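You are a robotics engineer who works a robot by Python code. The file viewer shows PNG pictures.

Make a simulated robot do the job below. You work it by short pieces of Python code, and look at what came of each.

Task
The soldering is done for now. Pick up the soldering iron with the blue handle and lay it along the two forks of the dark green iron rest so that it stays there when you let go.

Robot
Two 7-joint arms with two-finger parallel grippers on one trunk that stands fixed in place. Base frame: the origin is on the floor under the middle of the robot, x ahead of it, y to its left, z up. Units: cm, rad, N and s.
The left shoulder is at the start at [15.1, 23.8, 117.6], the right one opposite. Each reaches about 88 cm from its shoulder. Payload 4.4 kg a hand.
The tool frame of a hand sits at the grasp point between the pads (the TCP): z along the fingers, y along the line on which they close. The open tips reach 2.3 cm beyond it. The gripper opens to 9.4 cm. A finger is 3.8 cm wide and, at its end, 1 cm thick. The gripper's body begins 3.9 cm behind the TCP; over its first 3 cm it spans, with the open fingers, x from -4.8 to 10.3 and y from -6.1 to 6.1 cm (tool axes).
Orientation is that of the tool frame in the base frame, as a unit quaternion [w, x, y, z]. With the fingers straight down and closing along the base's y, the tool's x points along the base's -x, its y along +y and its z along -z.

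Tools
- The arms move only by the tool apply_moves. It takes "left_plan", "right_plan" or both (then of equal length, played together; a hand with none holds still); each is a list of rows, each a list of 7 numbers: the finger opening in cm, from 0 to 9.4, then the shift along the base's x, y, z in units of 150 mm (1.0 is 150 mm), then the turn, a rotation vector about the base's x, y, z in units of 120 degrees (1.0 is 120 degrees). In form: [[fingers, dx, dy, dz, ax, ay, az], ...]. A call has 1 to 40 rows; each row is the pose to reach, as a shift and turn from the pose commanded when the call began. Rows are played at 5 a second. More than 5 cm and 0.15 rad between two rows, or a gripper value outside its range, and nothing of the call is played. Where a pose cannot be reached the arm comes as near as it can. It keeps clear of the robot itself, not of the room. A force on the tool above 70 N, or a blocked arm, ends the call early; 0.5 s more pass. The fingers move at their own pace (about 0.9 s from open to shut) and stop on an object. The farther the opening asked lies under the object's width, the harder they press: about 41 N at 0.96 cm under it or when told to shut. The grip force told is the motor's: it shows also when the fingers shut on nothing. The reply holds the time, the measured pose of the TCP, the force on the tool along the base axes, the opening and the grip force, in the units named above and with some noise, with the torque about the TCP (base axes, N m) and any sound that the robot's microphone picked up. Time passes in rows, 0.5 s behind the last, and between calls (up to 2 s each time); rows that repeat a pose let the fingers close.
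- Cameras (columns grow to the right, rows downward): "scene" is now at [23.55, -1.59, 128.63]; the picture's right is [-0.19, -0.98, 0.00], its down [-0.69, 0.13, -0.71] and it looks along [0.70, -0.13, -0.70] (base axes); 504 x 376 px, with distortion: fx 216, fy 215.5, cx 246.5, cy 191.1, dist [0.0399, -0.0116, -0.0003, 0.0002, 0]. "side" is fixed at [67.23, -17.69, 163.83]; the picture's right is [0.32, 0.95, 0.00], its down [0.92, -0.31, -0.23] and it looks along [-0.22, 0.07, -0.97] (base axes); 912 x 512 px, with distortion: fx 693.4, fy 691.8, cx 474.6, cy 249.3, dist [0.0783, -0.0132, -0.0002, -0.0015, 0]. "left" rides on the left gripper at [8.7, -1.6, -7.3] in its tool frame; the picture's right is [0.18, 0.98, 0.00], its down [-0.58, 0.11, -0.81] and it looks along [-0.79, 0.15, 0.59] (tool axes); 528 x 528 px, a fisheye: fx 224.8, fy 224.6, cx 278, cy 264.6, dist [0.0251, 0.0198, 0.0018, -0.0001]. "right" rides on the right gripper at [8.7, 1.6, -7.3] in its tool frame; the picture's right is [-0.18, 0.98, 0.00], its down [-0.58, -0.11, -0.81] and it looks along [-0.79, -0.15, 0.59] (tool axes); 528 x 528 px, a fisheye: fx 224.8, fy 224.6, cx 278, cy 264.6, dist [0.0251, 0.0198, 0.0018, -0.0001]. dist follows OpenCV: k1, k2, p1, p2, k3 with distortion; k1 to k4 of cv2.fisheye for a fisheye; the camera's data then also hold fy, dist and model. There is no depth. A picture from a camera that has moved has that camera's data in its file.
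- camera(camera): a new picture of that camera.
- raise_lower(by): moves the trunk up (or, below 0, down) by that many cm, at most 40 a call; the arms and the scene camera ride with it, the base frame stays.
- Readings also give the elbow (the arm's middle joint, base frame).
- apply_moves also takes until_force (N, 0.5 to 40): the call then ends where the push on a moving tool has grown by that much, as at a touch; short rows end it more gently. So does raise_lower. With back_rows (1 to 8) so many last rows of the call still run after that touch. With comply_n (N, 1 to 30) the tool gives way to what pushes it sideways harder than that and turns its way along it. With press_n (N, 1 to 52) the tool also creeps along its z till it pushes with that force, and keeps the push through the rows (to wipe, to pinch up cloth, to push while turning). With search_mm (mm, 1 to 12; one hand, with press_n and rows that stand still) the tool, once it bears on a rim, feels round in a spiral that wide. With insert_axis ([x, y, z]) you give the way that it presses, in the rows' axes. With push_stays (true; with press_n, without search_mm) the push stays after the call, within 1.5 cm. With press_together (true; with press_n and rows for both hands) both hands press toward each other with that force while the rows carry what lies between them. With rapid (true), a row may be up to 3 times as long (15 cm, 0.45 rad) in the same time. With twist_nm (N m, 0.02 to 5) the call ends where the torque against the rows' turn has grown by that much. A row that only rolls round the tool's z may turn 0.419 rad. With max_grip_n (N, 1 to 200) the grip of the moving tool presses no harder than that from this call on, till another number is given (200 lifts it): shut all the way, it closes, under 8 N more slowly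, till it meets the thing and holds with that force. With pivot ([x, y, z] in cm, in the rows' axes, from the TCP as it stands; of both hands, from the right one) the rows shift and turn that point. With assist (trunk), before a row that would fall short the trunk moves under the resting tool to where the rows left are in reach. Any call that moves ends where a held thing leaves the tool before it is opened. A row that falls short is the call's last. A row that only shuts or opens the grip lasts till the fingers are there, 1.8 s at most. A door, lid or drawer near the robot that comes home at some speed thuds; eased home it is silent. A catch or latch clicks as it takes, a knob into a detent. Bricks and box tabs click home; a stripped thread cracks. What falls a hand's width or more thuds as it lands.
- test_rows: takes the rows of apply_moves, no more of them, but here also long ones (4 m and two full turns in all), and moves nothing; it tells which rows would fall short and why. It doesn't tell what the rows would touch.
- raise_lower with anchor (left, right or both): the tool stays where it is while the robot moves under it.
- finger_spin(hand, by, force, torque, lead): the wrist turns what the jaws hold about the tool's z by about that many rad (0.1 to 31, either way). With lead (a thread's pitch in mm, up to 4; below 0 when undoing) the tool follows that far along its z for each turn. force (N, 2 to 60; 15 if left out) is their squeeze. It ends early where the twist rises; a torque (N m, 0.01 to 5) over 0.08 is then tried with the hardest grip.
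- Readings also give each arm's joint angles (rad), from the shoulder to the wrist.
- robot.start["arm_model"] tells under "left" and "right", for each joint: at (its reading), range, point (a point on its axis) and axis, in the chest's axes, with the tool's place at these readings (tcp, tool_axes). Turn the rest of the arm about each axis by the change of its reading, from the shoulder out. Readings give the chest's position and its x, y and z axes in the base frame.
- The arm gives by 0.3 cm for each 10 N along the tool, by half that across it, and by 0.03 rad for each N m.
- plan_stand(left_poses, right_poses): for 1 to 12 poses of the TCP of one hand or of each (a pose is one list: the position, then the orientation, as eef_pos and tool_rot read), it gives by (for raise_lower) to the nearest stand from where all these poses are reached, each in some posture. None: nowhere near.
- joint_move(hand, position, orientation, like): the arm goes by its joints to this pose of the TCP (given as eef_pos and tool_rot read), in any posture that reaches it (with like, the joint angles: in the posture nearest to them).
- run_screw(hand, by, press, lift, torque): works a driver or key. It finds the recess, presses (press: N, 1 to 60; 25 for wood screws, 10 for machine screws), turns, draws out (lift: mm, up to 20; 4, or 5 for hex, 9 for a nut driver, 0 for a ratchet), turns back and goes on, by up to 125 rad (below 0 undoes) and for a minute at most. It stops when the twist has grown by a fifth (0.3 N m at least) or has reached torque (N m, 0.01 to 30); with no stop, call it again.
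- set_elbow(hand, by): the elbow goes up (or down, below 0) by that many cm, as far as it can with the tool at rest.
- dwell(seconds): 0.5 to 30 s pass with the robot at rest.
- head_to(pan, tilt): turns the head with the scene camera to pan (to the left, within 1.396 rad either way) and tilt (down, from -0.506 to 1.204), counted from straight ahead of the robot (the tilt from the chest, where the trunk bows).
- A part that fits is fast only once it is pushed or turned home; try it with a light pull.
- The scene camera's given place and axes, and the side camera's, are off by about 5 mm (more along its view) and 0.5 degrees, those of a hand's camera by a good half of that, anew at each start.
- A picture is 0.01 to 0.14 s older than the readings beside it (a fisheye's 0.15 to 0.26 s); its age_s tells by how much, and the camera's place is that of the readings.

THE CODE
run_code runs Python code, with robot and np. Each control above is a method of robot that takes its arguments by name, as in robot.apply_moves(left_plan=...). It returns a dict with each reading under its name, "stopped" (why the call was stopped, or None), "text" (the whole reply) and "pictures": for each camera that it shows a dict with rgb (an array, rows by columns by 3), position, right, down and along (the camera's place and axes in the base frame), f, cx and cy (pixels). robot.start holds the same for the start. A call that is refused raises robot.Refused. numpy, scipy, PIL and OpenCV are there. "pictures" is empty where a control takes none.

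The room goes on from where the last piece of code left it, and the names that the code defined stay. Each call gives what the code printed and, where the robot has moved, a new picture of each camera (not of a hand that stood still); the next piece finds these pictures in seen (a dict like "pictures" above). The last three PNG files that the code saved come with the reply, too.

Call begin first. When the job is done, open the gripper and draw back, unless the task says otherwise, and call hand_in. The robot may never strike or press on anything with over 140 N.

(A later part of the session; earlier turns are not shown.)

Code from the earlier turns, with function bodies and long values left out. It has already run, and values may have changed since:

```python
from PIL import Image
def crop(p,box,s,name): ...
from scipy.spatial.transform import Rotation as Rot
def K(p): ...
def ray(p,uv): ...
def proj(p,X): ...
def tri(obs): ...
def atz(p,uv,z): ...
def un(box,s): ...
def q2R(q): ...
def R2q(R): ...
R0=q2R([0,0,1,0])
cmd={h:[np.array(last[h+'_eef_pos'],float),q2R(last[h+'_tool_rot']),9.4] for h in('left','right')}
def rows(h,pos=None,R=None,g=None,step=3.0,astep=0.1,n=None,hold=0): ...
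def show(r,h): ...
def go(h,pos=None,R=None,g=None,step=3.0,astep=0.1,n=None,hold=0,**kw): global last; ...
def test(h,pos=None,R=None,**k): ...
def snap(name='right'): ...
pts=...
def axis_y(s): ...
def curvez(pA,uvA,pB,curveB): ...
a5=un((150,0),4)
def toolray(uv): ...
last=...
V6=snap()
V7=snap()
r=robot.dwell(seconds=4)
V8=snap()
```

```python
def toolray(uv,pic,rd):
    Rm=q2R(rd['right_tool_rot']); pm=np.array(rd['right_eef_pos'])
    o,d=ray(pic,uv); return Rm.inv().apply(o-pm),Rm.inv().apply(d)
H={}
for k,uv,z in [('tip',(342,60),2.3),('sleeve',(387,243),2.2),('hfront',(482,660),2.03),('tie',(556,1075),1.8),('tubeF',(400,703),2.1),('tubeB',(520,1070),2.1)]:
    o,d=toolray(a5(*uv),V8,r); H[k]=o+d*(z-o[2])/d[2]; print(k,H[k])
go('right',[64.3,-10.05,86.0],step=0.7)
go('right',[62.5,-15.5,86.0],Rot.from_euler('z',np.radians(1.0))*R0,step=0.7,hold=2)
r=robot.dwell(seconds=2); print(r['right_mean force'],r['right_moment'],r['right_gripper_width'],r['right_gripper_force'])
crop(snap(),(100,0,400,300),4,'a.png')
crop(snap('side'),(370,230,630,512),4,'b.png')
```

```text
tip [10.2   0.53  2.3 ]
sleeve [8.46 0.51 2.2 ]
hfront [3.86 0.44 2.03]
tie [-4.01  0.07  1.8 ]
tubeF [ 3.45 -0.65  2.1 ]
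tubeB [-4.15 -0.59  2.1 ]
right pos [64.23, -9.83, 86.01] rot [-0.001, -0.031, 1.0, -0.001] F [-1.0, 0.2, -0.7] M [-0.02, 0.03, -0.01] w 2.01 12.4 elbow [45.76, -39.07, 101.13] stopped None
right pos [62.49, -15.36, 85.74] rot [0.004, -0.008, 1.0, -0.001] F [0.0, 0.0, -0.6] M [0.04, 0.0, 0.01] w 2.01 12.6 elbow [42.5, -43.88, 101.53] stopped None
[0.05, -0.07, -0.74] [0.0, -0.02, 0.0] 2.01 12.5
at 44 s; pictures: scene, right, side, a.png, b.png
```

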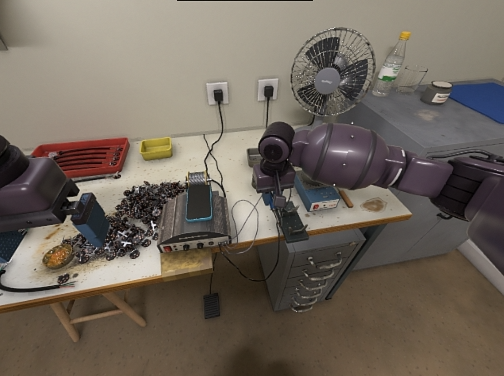

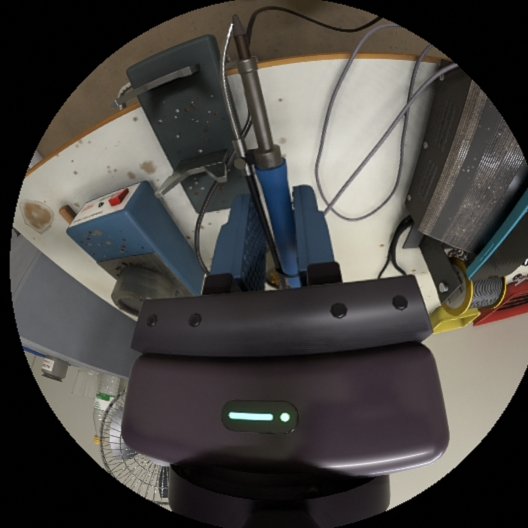

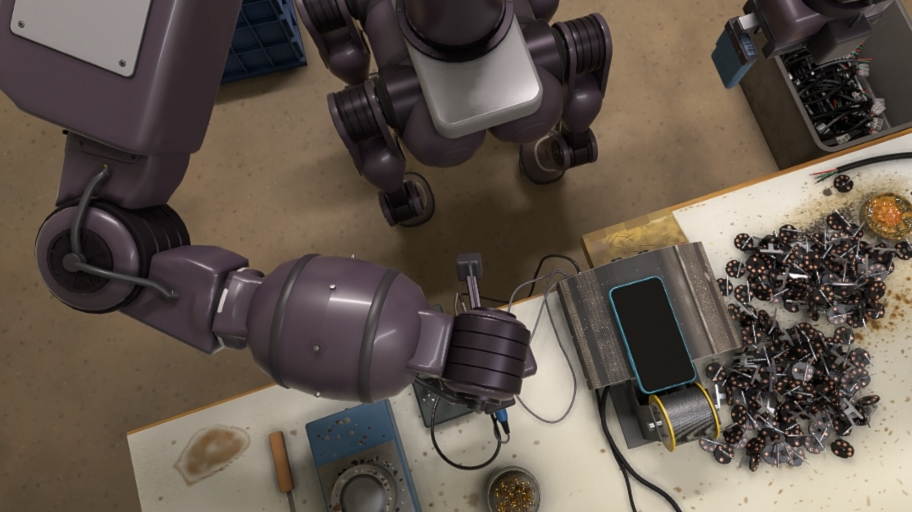

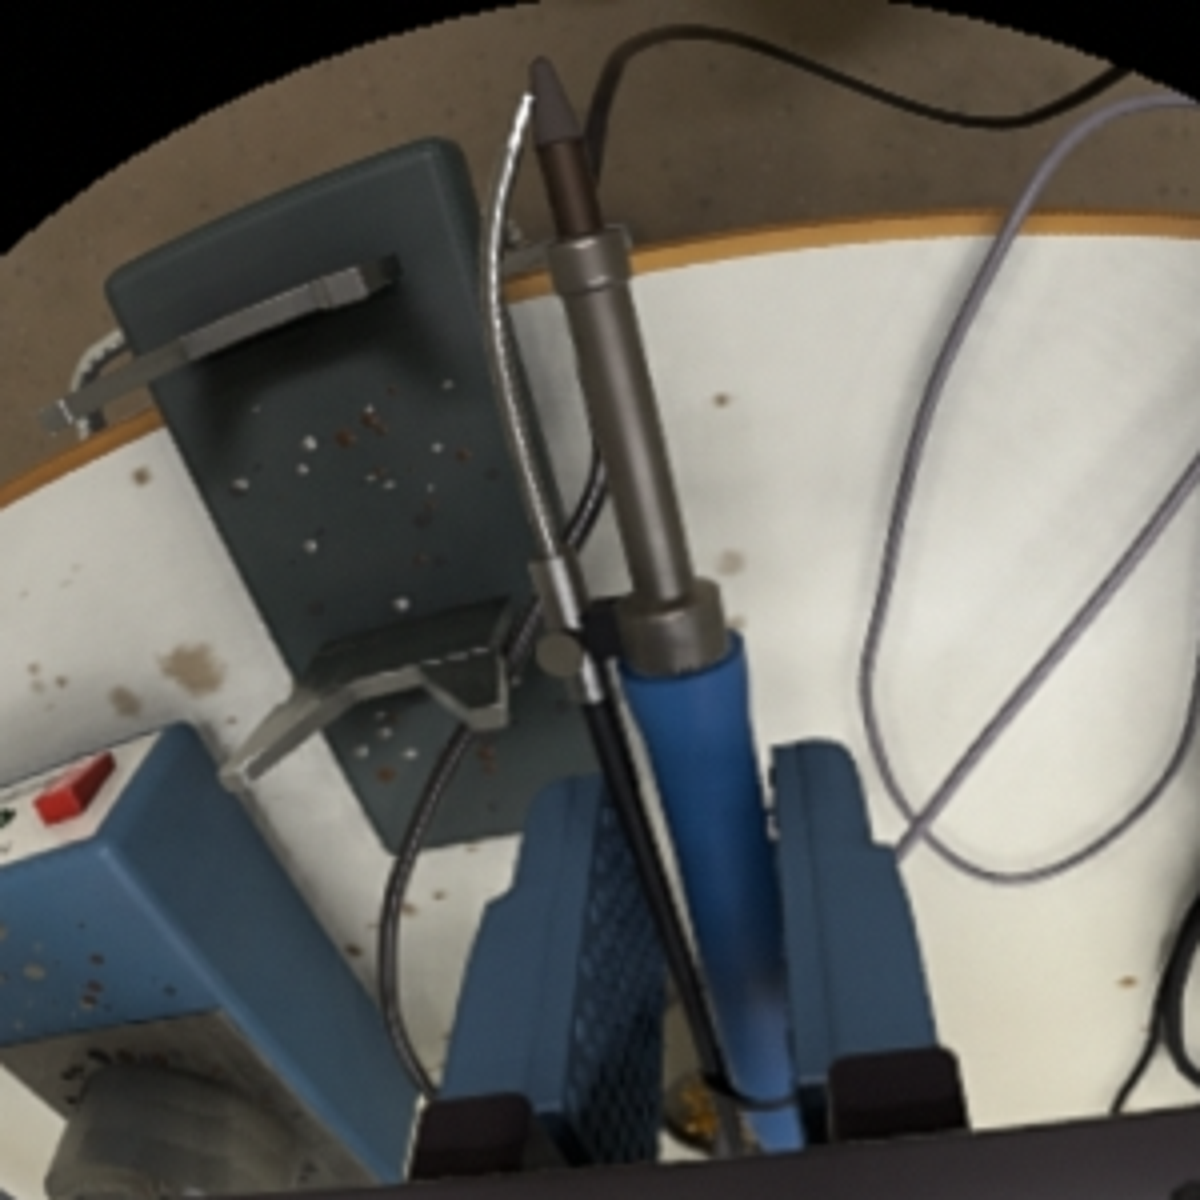

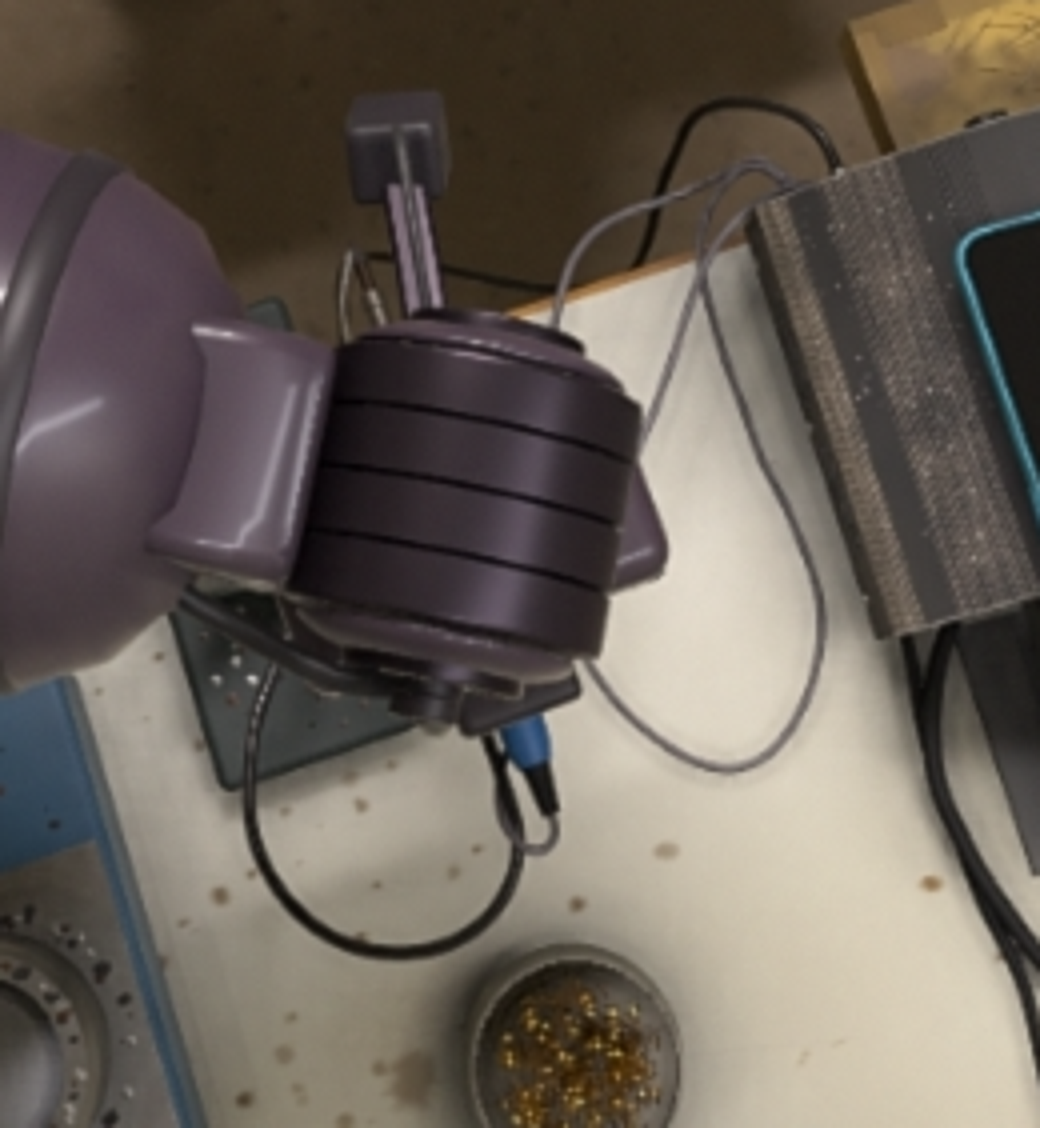

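```python
def look(yawdeg,tiltdeg): return Rot.from_euler('z',np.radians(yawdeg))*Rot.from_euler('y',np.radians(-tiltdeg))*R0
RL=look(-80,35); print(RL.as_matrix())
test('left',[55,4,97],RL)
test('left',[56,-3,95],RL)
pl,_=rows('left',[55,4,97],RL); print(len(pl))
```

```text
[[-0.14  0.98  0.1 ]
 [ 0.81  0.17 -0.56]
 [-0.57  0.   -0.82]]
every row is in reach
every row is in reach
16
at 44 s; pictures: scene, side
```

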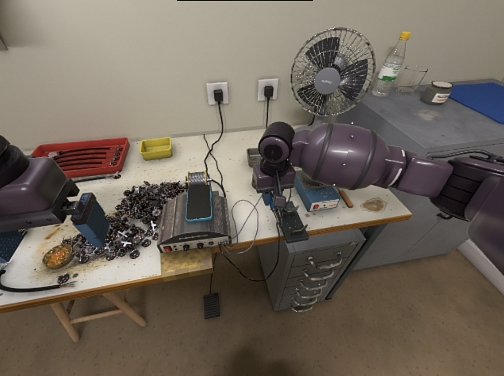

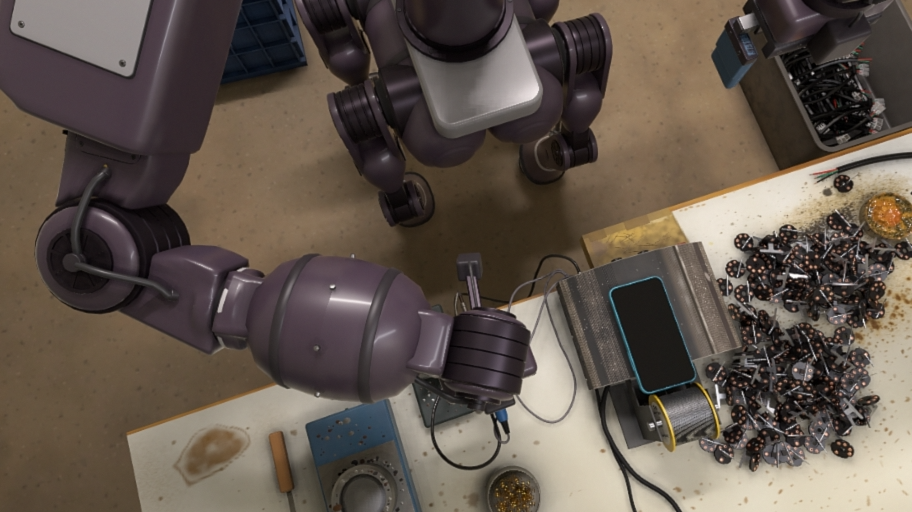

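```python
go('left',[55,2,96],RL,step=2,astep=0.08,hold=2)
Lp=snap('left')
print(proj(Lp,[[54,-21,80],[60,-21,81],[70,-15,84]]))
crop(Lp,(170,40,400,260),5,'a.png')
```

```text
left pos [54.96, 2.0, 96.08] rot [0.232, 0.612, 0.731, -0.193] F [-0.6, -0.1, 0.1] M [0.0, -0.01, -0.01] w 9.4 0.0 elbow [44.5, 44.59, 106.95] stopped None
[[236.61 160.23]
 [271.21 173.07]
 [342.13 193.09]]
at 49 s; pictures: scene, left, side, a.png
```

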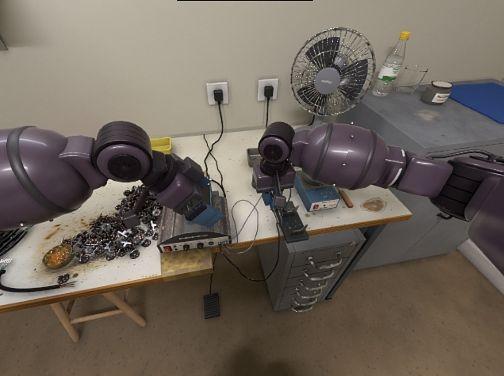

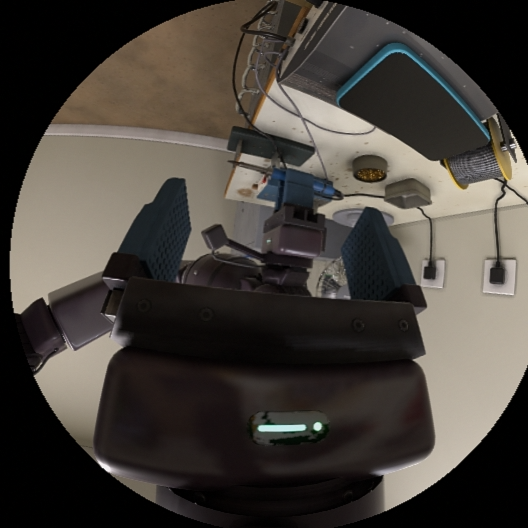

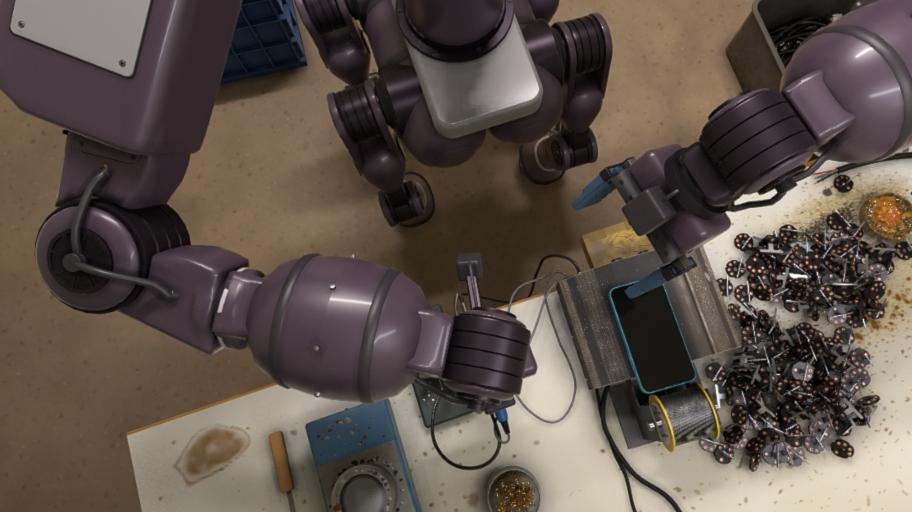

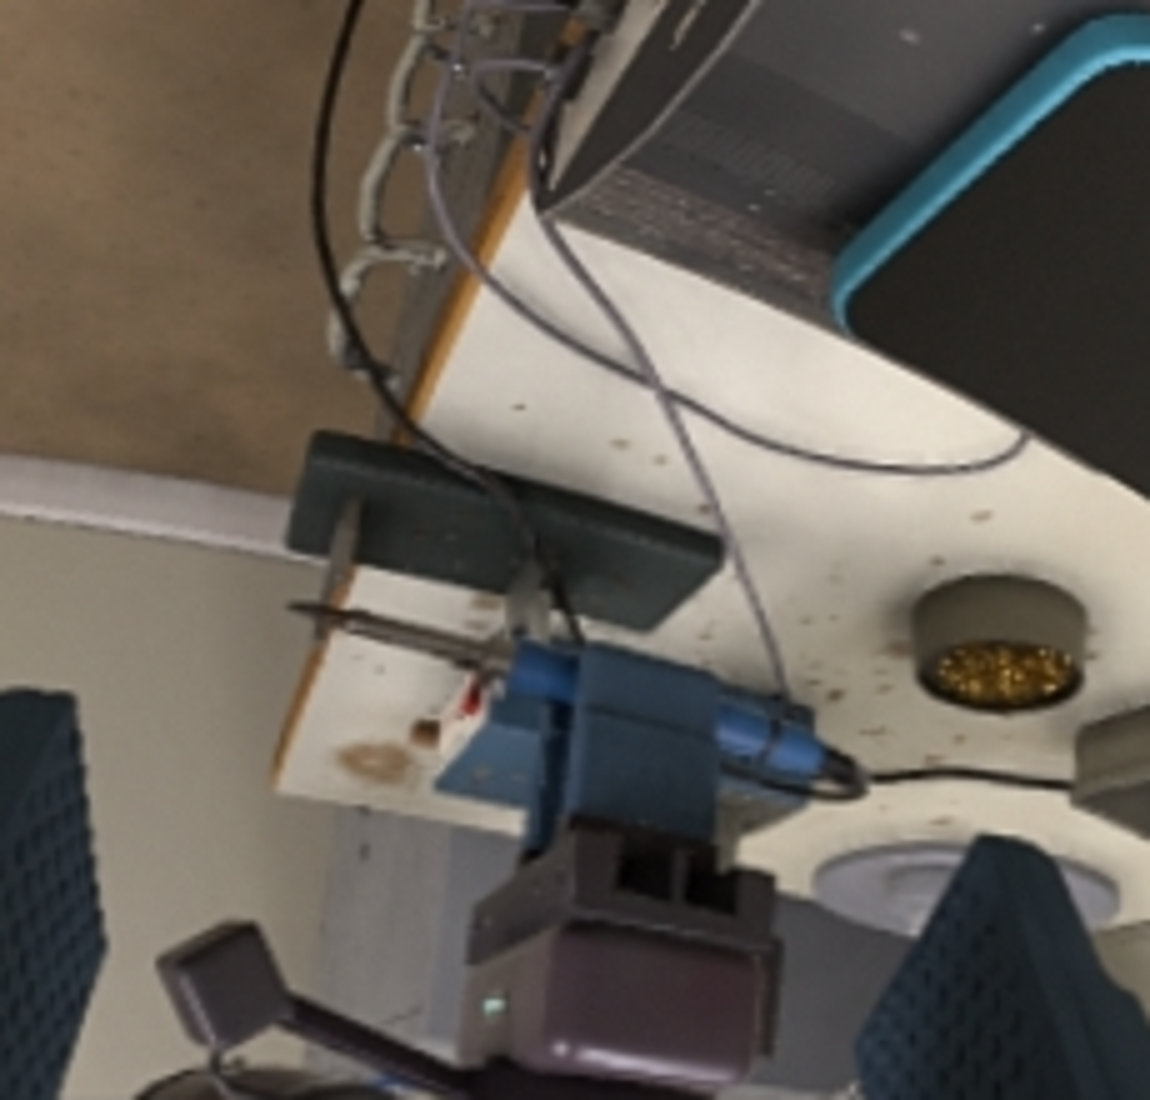

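```python
import time
Rp=Rot.from_euler('z',np.radians(0.9))*Rot.from_euler('y',np.radians(-3.0))*R0
print(Rp.apply([10,0,0]))
go('right',[60.5,-20.9,86.0],step=0.6)
go('right',[56.9,-20.94,85.6],Rp,step=0.6,hold=2)
r=robot.dwell(seconds=2); print(r['right_mean force'],r['right_moment'],r['right_gripper_width'],r['right_gripper_force'])
V9=snap()
crop(V9,(120,0,400,300),4,'a.png')
def leftview(name='b.png',box=(170,60,390,240),s=5):
    p=snap('left'); im=Image.fromarray(p['rgb']).crop(box); im.resize((im.width*s,im.height*s),Image.BICUBIC).rotate(180).save(name); return p
Lp=leftview()
crop(snap('side'),(330,230,630,512),3,'c.png')
```

```text
[-9.99 -0.16 -0.52]
right pos [60.39, -20.96, 85.86] rot [0.004, -0.008, 1.0, -0.001] F [-0.2, -0.9, -1.0] M [-0.01, 0.0, 0.02] w 2.01 12.3 elbow [39.78, -48.64, 102.98] stopped None
right pos [56.84, -20.75, 85.4] rot [0.028, -0.01, 1.0, -0.001] F [0.2, 0.1, -0.6] M [0.0, 0.01, 0.01] w 2.01 12.5 elbow [37.5, -50.16, 102.3] stopped None
[0.21, -0.13, -0.65] [0.02, -0.01, -0.01] 2.01 12.1
at 56 s; pictures: scene, right, side, a.png, b.png, c.png
```

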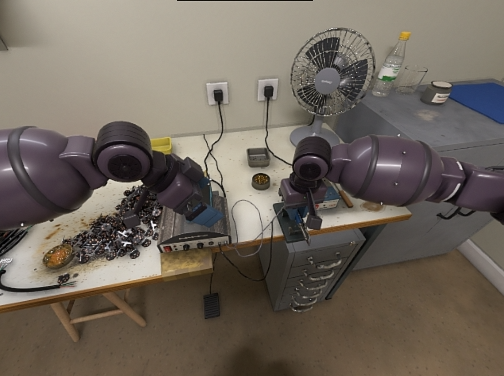

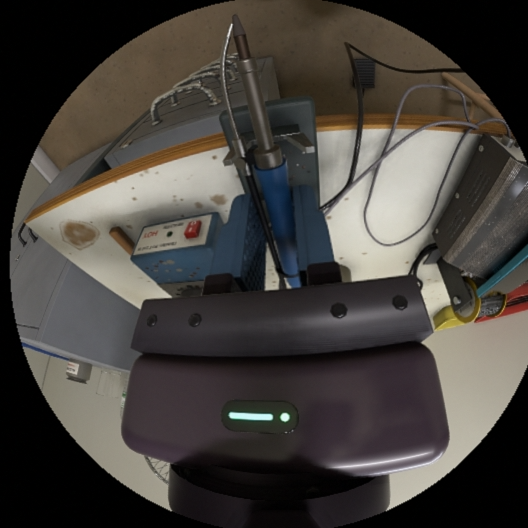

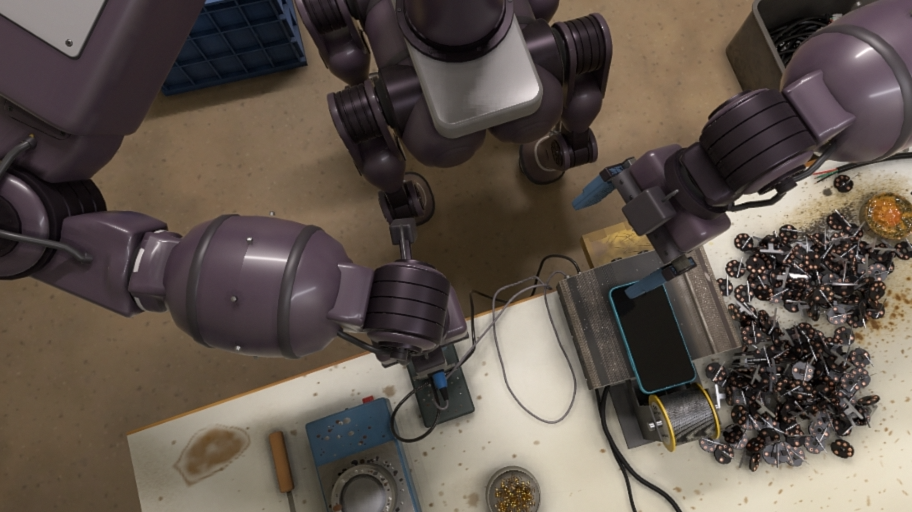

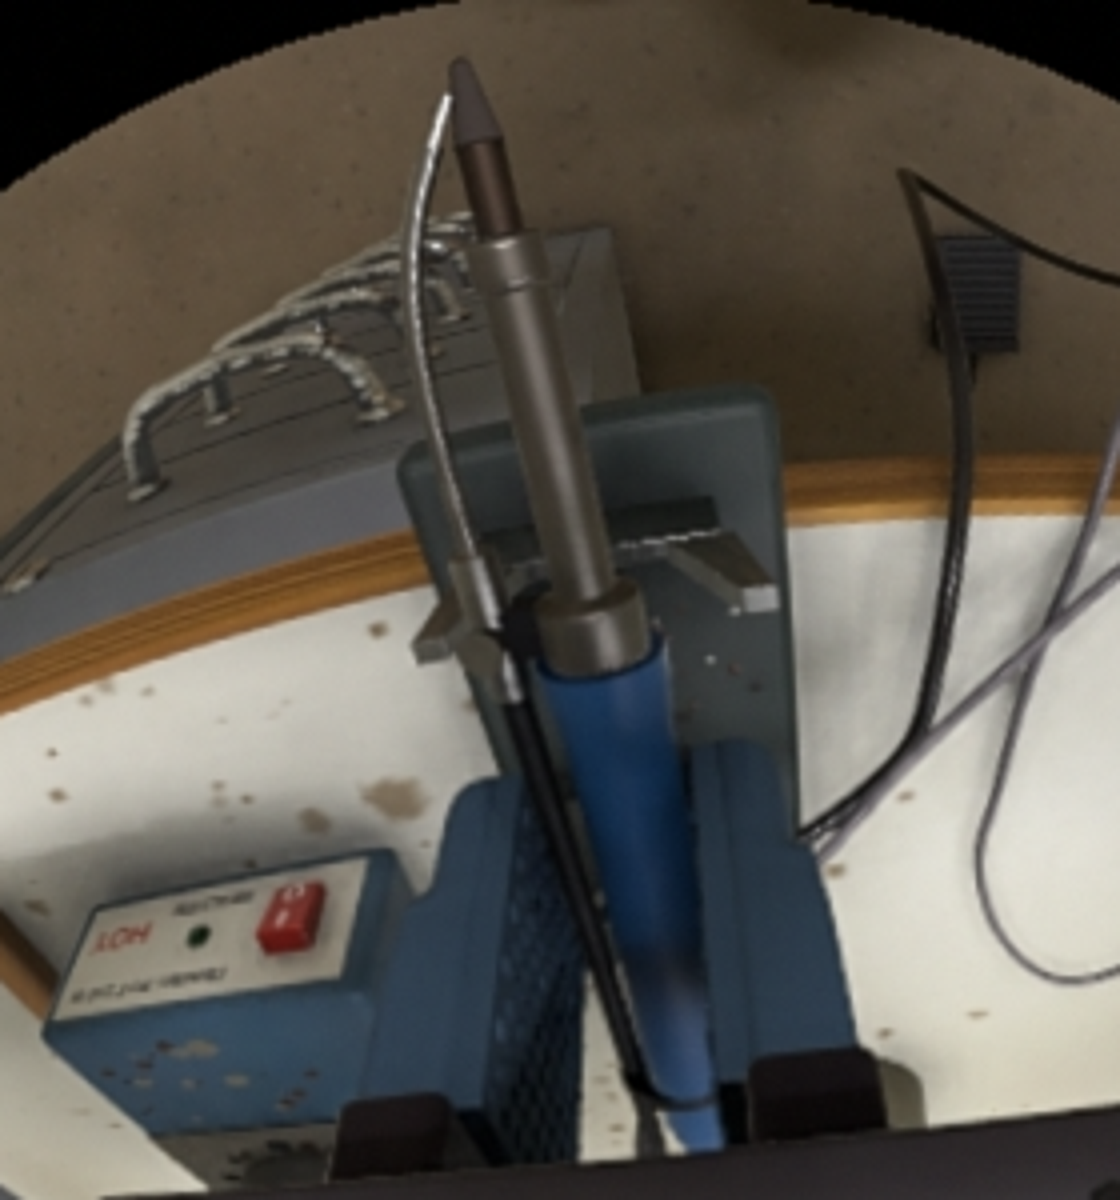

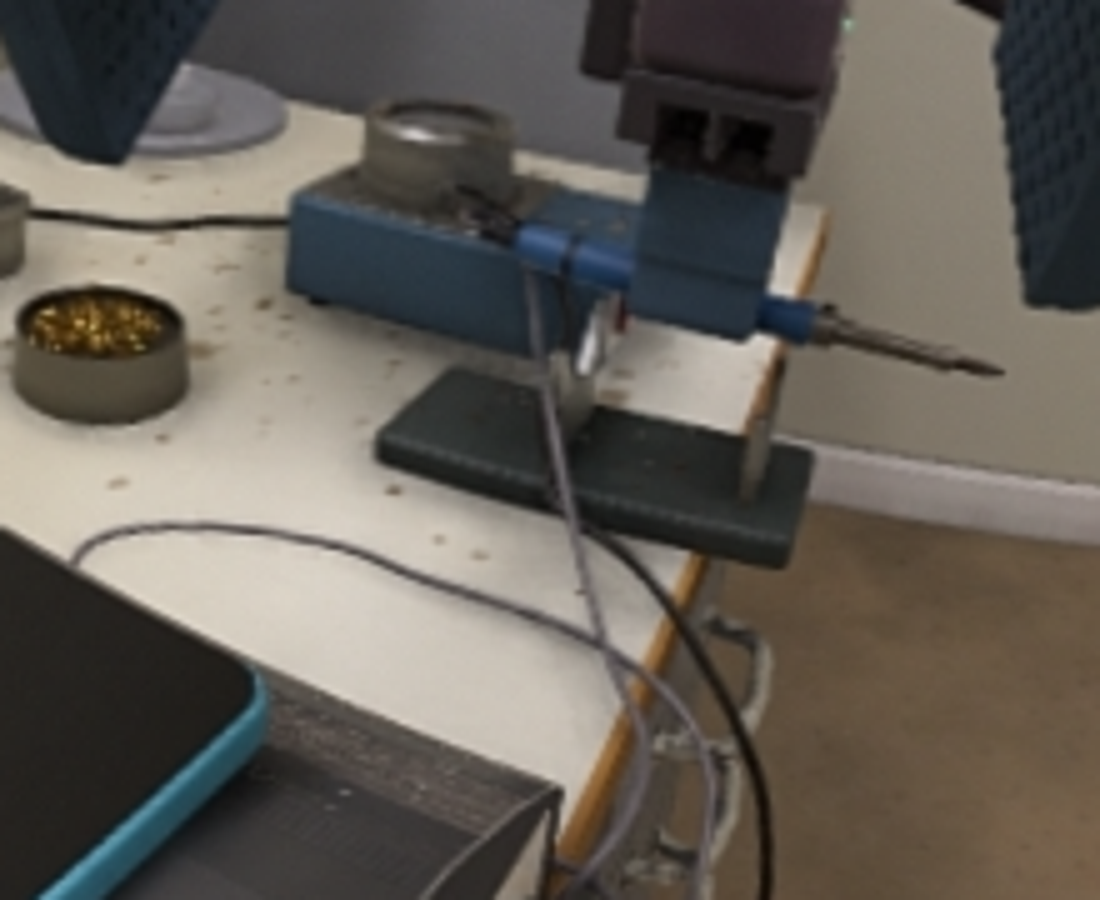

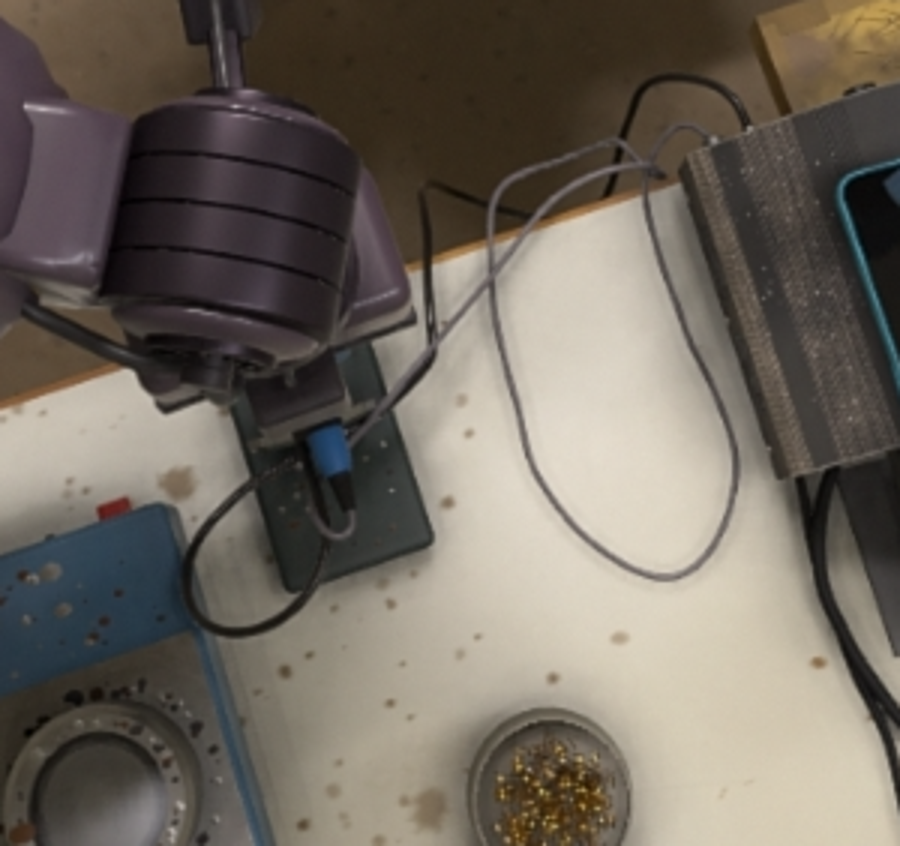

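```python
t0=time.time();Ms=[];Fs=[]
for i in range(40):
    r=robot.dwell(seconds=0.5); Ms.append(r['right_moment']); Fs.append(r['right_ft_force'])
Ms=np.array(Ms);Fs=np.array(Fs)
print(time.time()-t0,Ms.mean(0)*100,Ms.std(0)*100/np.sqrt(len(Ms)),Fs.mean(0))
a9=un((120,0),4)
for k,uv in {'f1R':(432,650),'f1L':(758,597),'baseNR':(401,460),'baseNL':(770,392),'stain':(394,798)}.items():
    X,e=tri(pts[k]+[(V9,a9(*uv))]); print(k,X,e,atz(V9,a9(*uv),X[2]))
Rm=q2R(r['right_tool_rot']); pm=np.array(r['right_eef_pos'])
for k in H: print(k,pm+Rm.apply(H[k]))
```

```text
32.61863565444946 [ 0.38 -0.85  1.48] [0.3  0.25 0.27] [ 0.2   0.05 -0.77]
f1R [ 53.89 -23.19  80.67] [0.05 0.02 0.04] [ 53.9  -23.14  80.67]
f1L [ 53.93 -18.42  80.4 ] [0.07 0.16 0.24 0.08] [ 54.02 -18.43  80.4 ]
baseNR [ 52.2  -23.88  76.8 ] [0.06 0.03 0.07] [ 52.14 -23.83  76.8 ]
baseNL [ 52.2  -17.71  76.73] [0.02 0.09 0.02 0.11] [ 52.1  -17.65  76.73]
stain [ 60.28 -27.04  75.8 ] [0.02 0.03 0.03 0.04] [ 60.24 -27.    75.8 ]
tip [ 46.77 -20.44  82.55]
sleeve [ 48.5  -20.41  82.74]
hfront [ 53.08 -20.4   83.16]
tie [ 60.94 -20.6   83.82]
tubeF [ 53.52 -21.47  83.12]
tubeB [ 61.11 -21.27  83.53]
at 77 s; pictures: scene, side
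```

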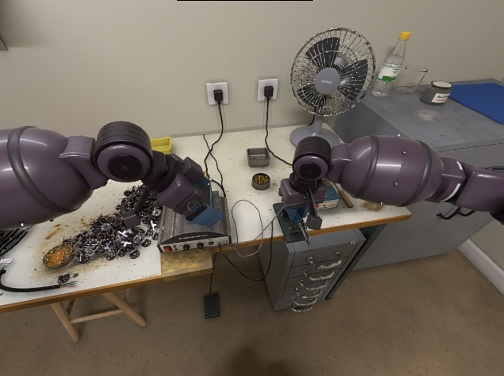

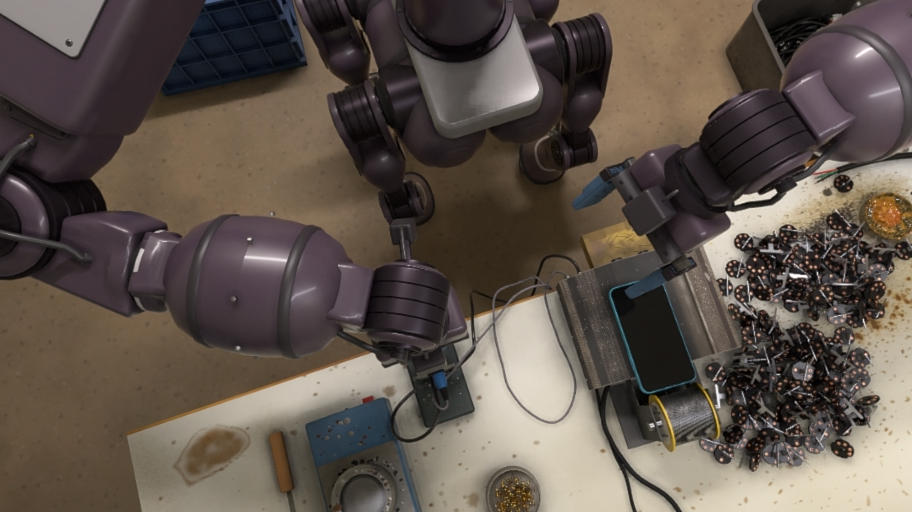

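```python
def sync(h='right'):
    cmd[h][0]=np.array(last[h+'_eef_pos'],float)
last=r; sync()
go('right',[57.1,-20.95,83.0],step=0.4,until_force=3)
r=robot.dwell(seconds=2); last=r; print(r['right_eef_pos'],r['right_tool_rot'],r['right_mean force'],r['right_moment'],r['right_gripper_width'],r['right_gripper_force'])
V10=snap()
crop(V10,(120,0,400,300),4,'a.png')
Lp=leftview(box=(200,100,340,210),s=8)
crop(snap('side'),(330,270,530,470),5,'c.png')
```

```text
right pos [57.13, -20.99, 83.12] rot [0.027, -0.01, 1.0, -0.002] F [0.0, 0.8, 0.0] M [-0.03, 0.0, 0.0] w 2.01 12.3 elbow [37.22, -49.93, 101.44] stopped None
[57.12, -20.99, 83.13] [0.027, -0.01, 1.0, -0.002] [0.35, 0.1, -0.59] [0.01, -0.04, 0.03] 2.01 12.1
at 82 s; pictures: scene, right, side, a.png, b.png, c.png
```

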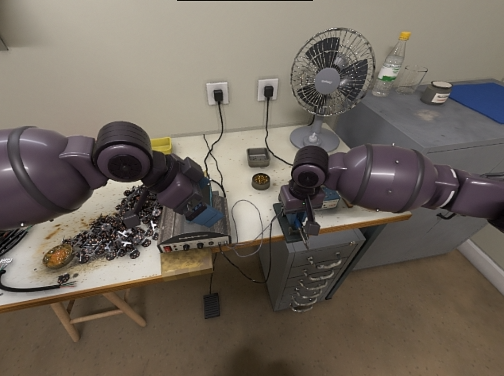

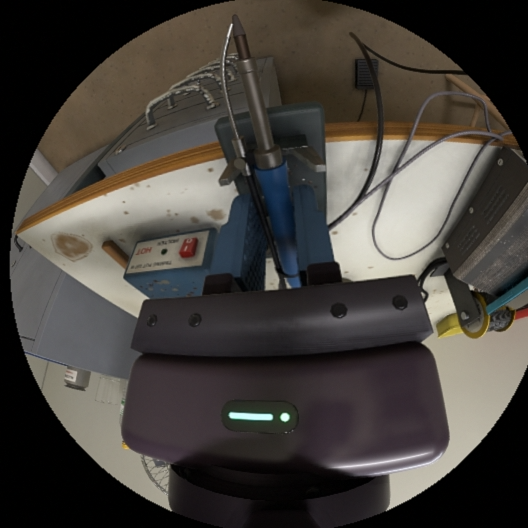

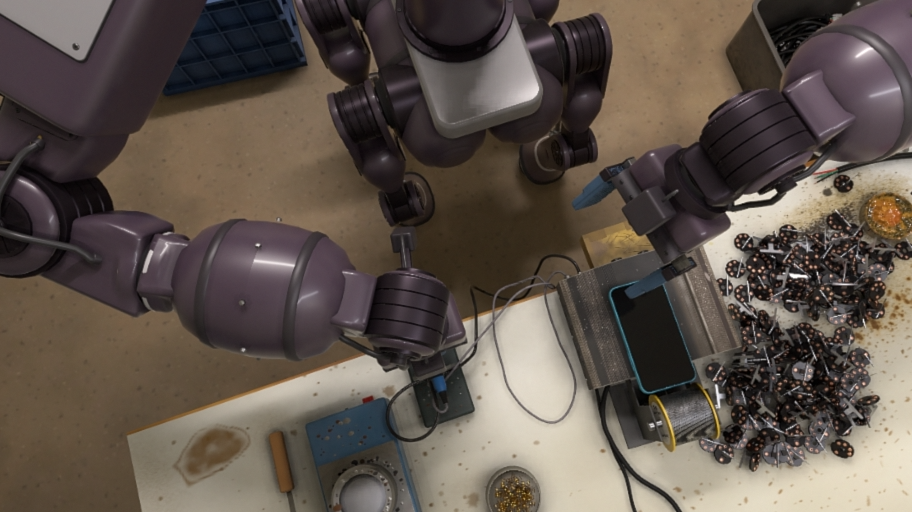

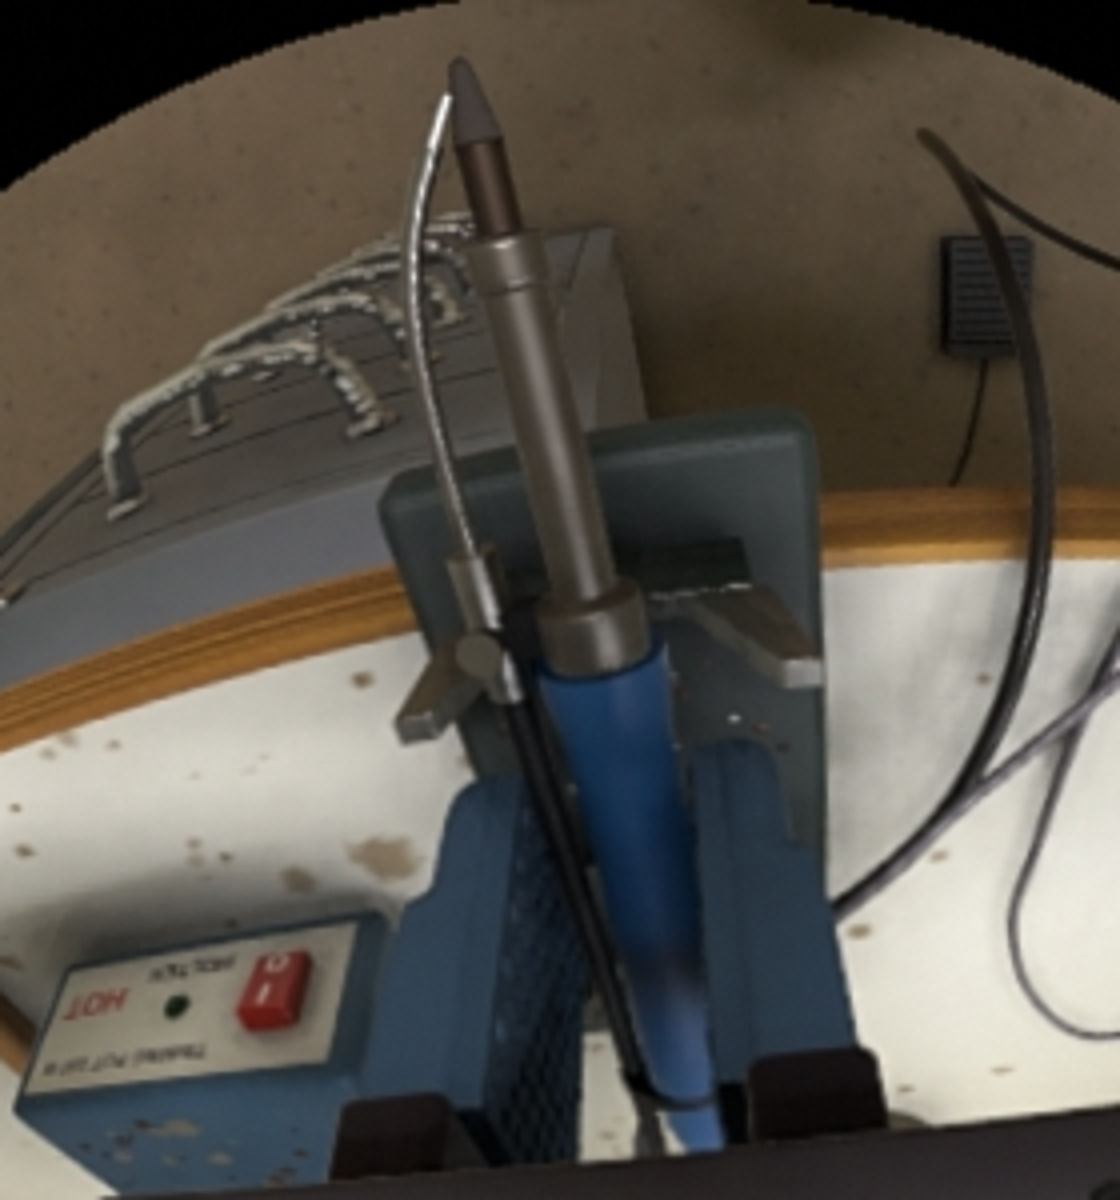

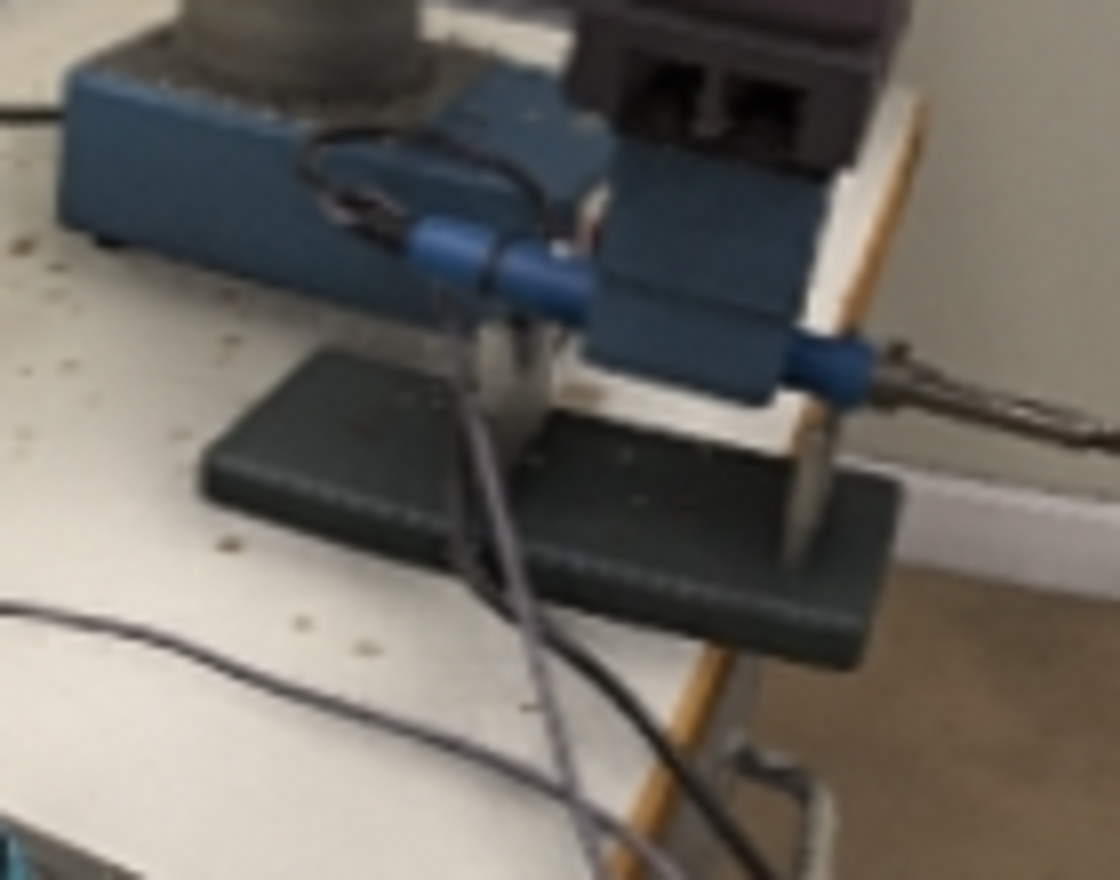

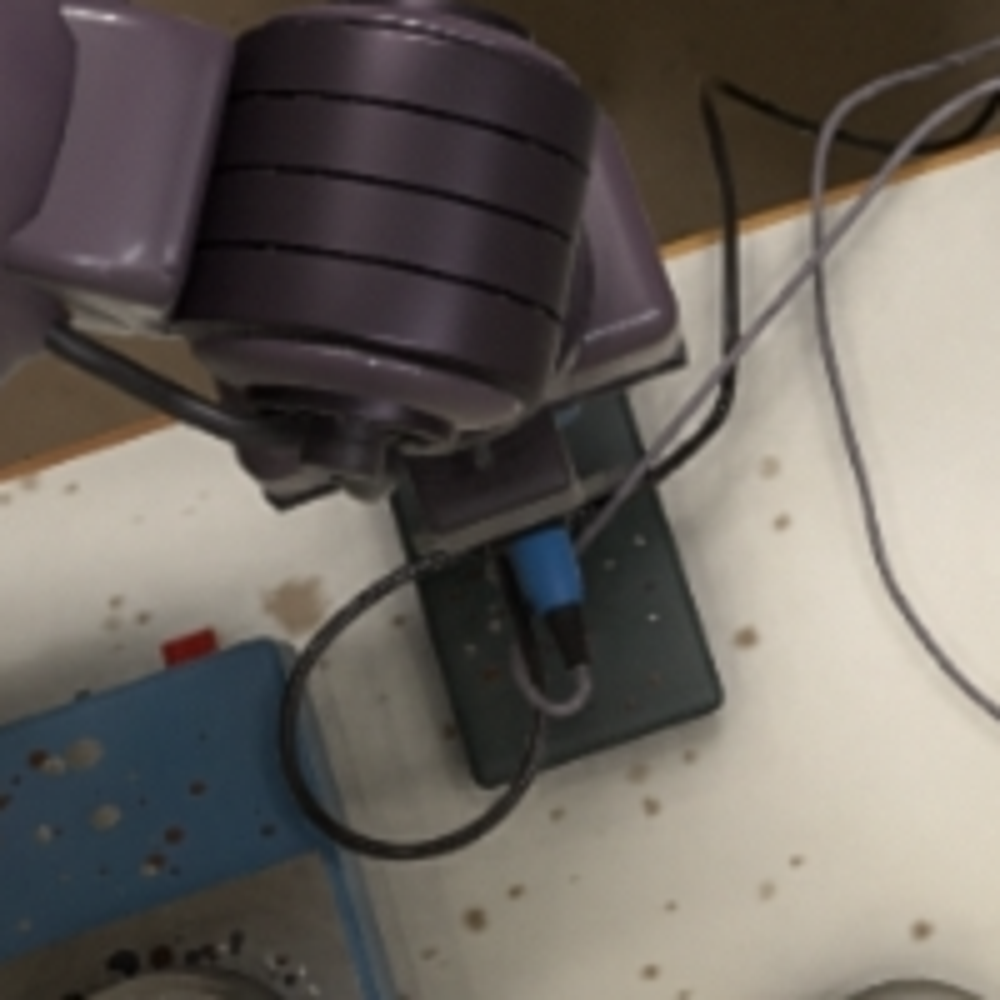

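```python
r=robot.dwell(seconds=15); print(r['right_mean force'],r['left_mean force'])
last=r; sync()
def stepdown(dz=0.1,hold=6):
    global last
    p=cmd['right'][0]+[0,0,-dz]
    pl,new=rows('right',p,n=1,hold=hold)
    r=robot.apply_moves(right_plan=pl); last=r; cmd['right']=list(new)
    print(p,r['right_eef_pos'],r.get('right_mean force'),r['right_moment'],r['right_gripper_width'],r['stopped']); return r
for i in range(14):
    r=stepdown(0.15 if i<4 else 0.08)
    if r['right_mean force'][2]>0.4 or abs(r['right_mean force'][1])>1.2: break
V11=snap()
crop(V11,(120,0,400,300),4,'a.png')
Lp=leftview(box=(200,100,340,210),s=8)
crop(snap('side'),(330,270,530,470),5,'c.png')
```

```text
[0.33, 0.09, -0.75] [0.0, -0.06, 0.05]
[ 57.12 -20.99  82.98] [57.1, -21.01, 83.0] [0.44, -0.06, -0.64] [-0.01, 0.06, 0.04] 2.01 None
[ 57.12 -20.99  82.83] [57.15, -20.95, 82.88] [-0.04, -0.04, -0.78] [-0.01, 0.01, 0.0] 2.01 None
[ 57.12 -20.99  82.68] [57.25, -21.03, 82.72] [0.17, -0.02, -0.44] [-0.01, -0.03, 0.01] 2.01 None
[ 57.12 -20.99  82.53] [57.3, -20.94, 82.55] [0.6, -0.03, -0.68] [-0.01, 0.01, 0.03] 2.01 None
[ 57.12 -20.99  82.45] [57.18, -20.98, 82.44] [0.18, 0.02, -0.87] [-0.02, 0.0, 0.06] 2.01 None
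[ 57.12 -20.99  82.37] [57.11, -21.0, 82.28] [0.39, -0.02, -0.41] [-0.01, -0.03, 0.0] 2.01 None
[ 57.12 -20.99  82.29] [57.22, -21.05, 82.1] [0.34, -0.13, -0.45] [-0.04, 0.04, 0.01] 2.01 None
[ 57.12 -20.99  82.21] [57.08, -21.0, 82.02] [0.52, -0.22, -0.2] [-0.02, -0.03, 0.02] 2.01 None
[ 57.12 -20.99  82.13] [57.07, -20.97, 81.97] [0.36, -0.11, -0.03] [-0.01, -0.05, 0.0] 2.01 None
[ 57.12 -20.99  82.05] [57.08, -20.97, 81.97] [0.37, 0.06, -0.07] [-0.01, -0.01, -0.03] 2.01 None
[ 57.12 -20.99  81.97] [57.23, -21.08, 81.87] [0.07, 0.0, 0.02] [0.0, 0.01, 0.02] 2.01 None
[ 57.12 -20.99  81.89] [57.21, -21.08, 81.82] [0.4, 0.51, 1.58] [-0.03, -0.09, 0.05] 2.01 None
at 117 s; pictures: scene, right, side, a.png, b.png, c.png
```

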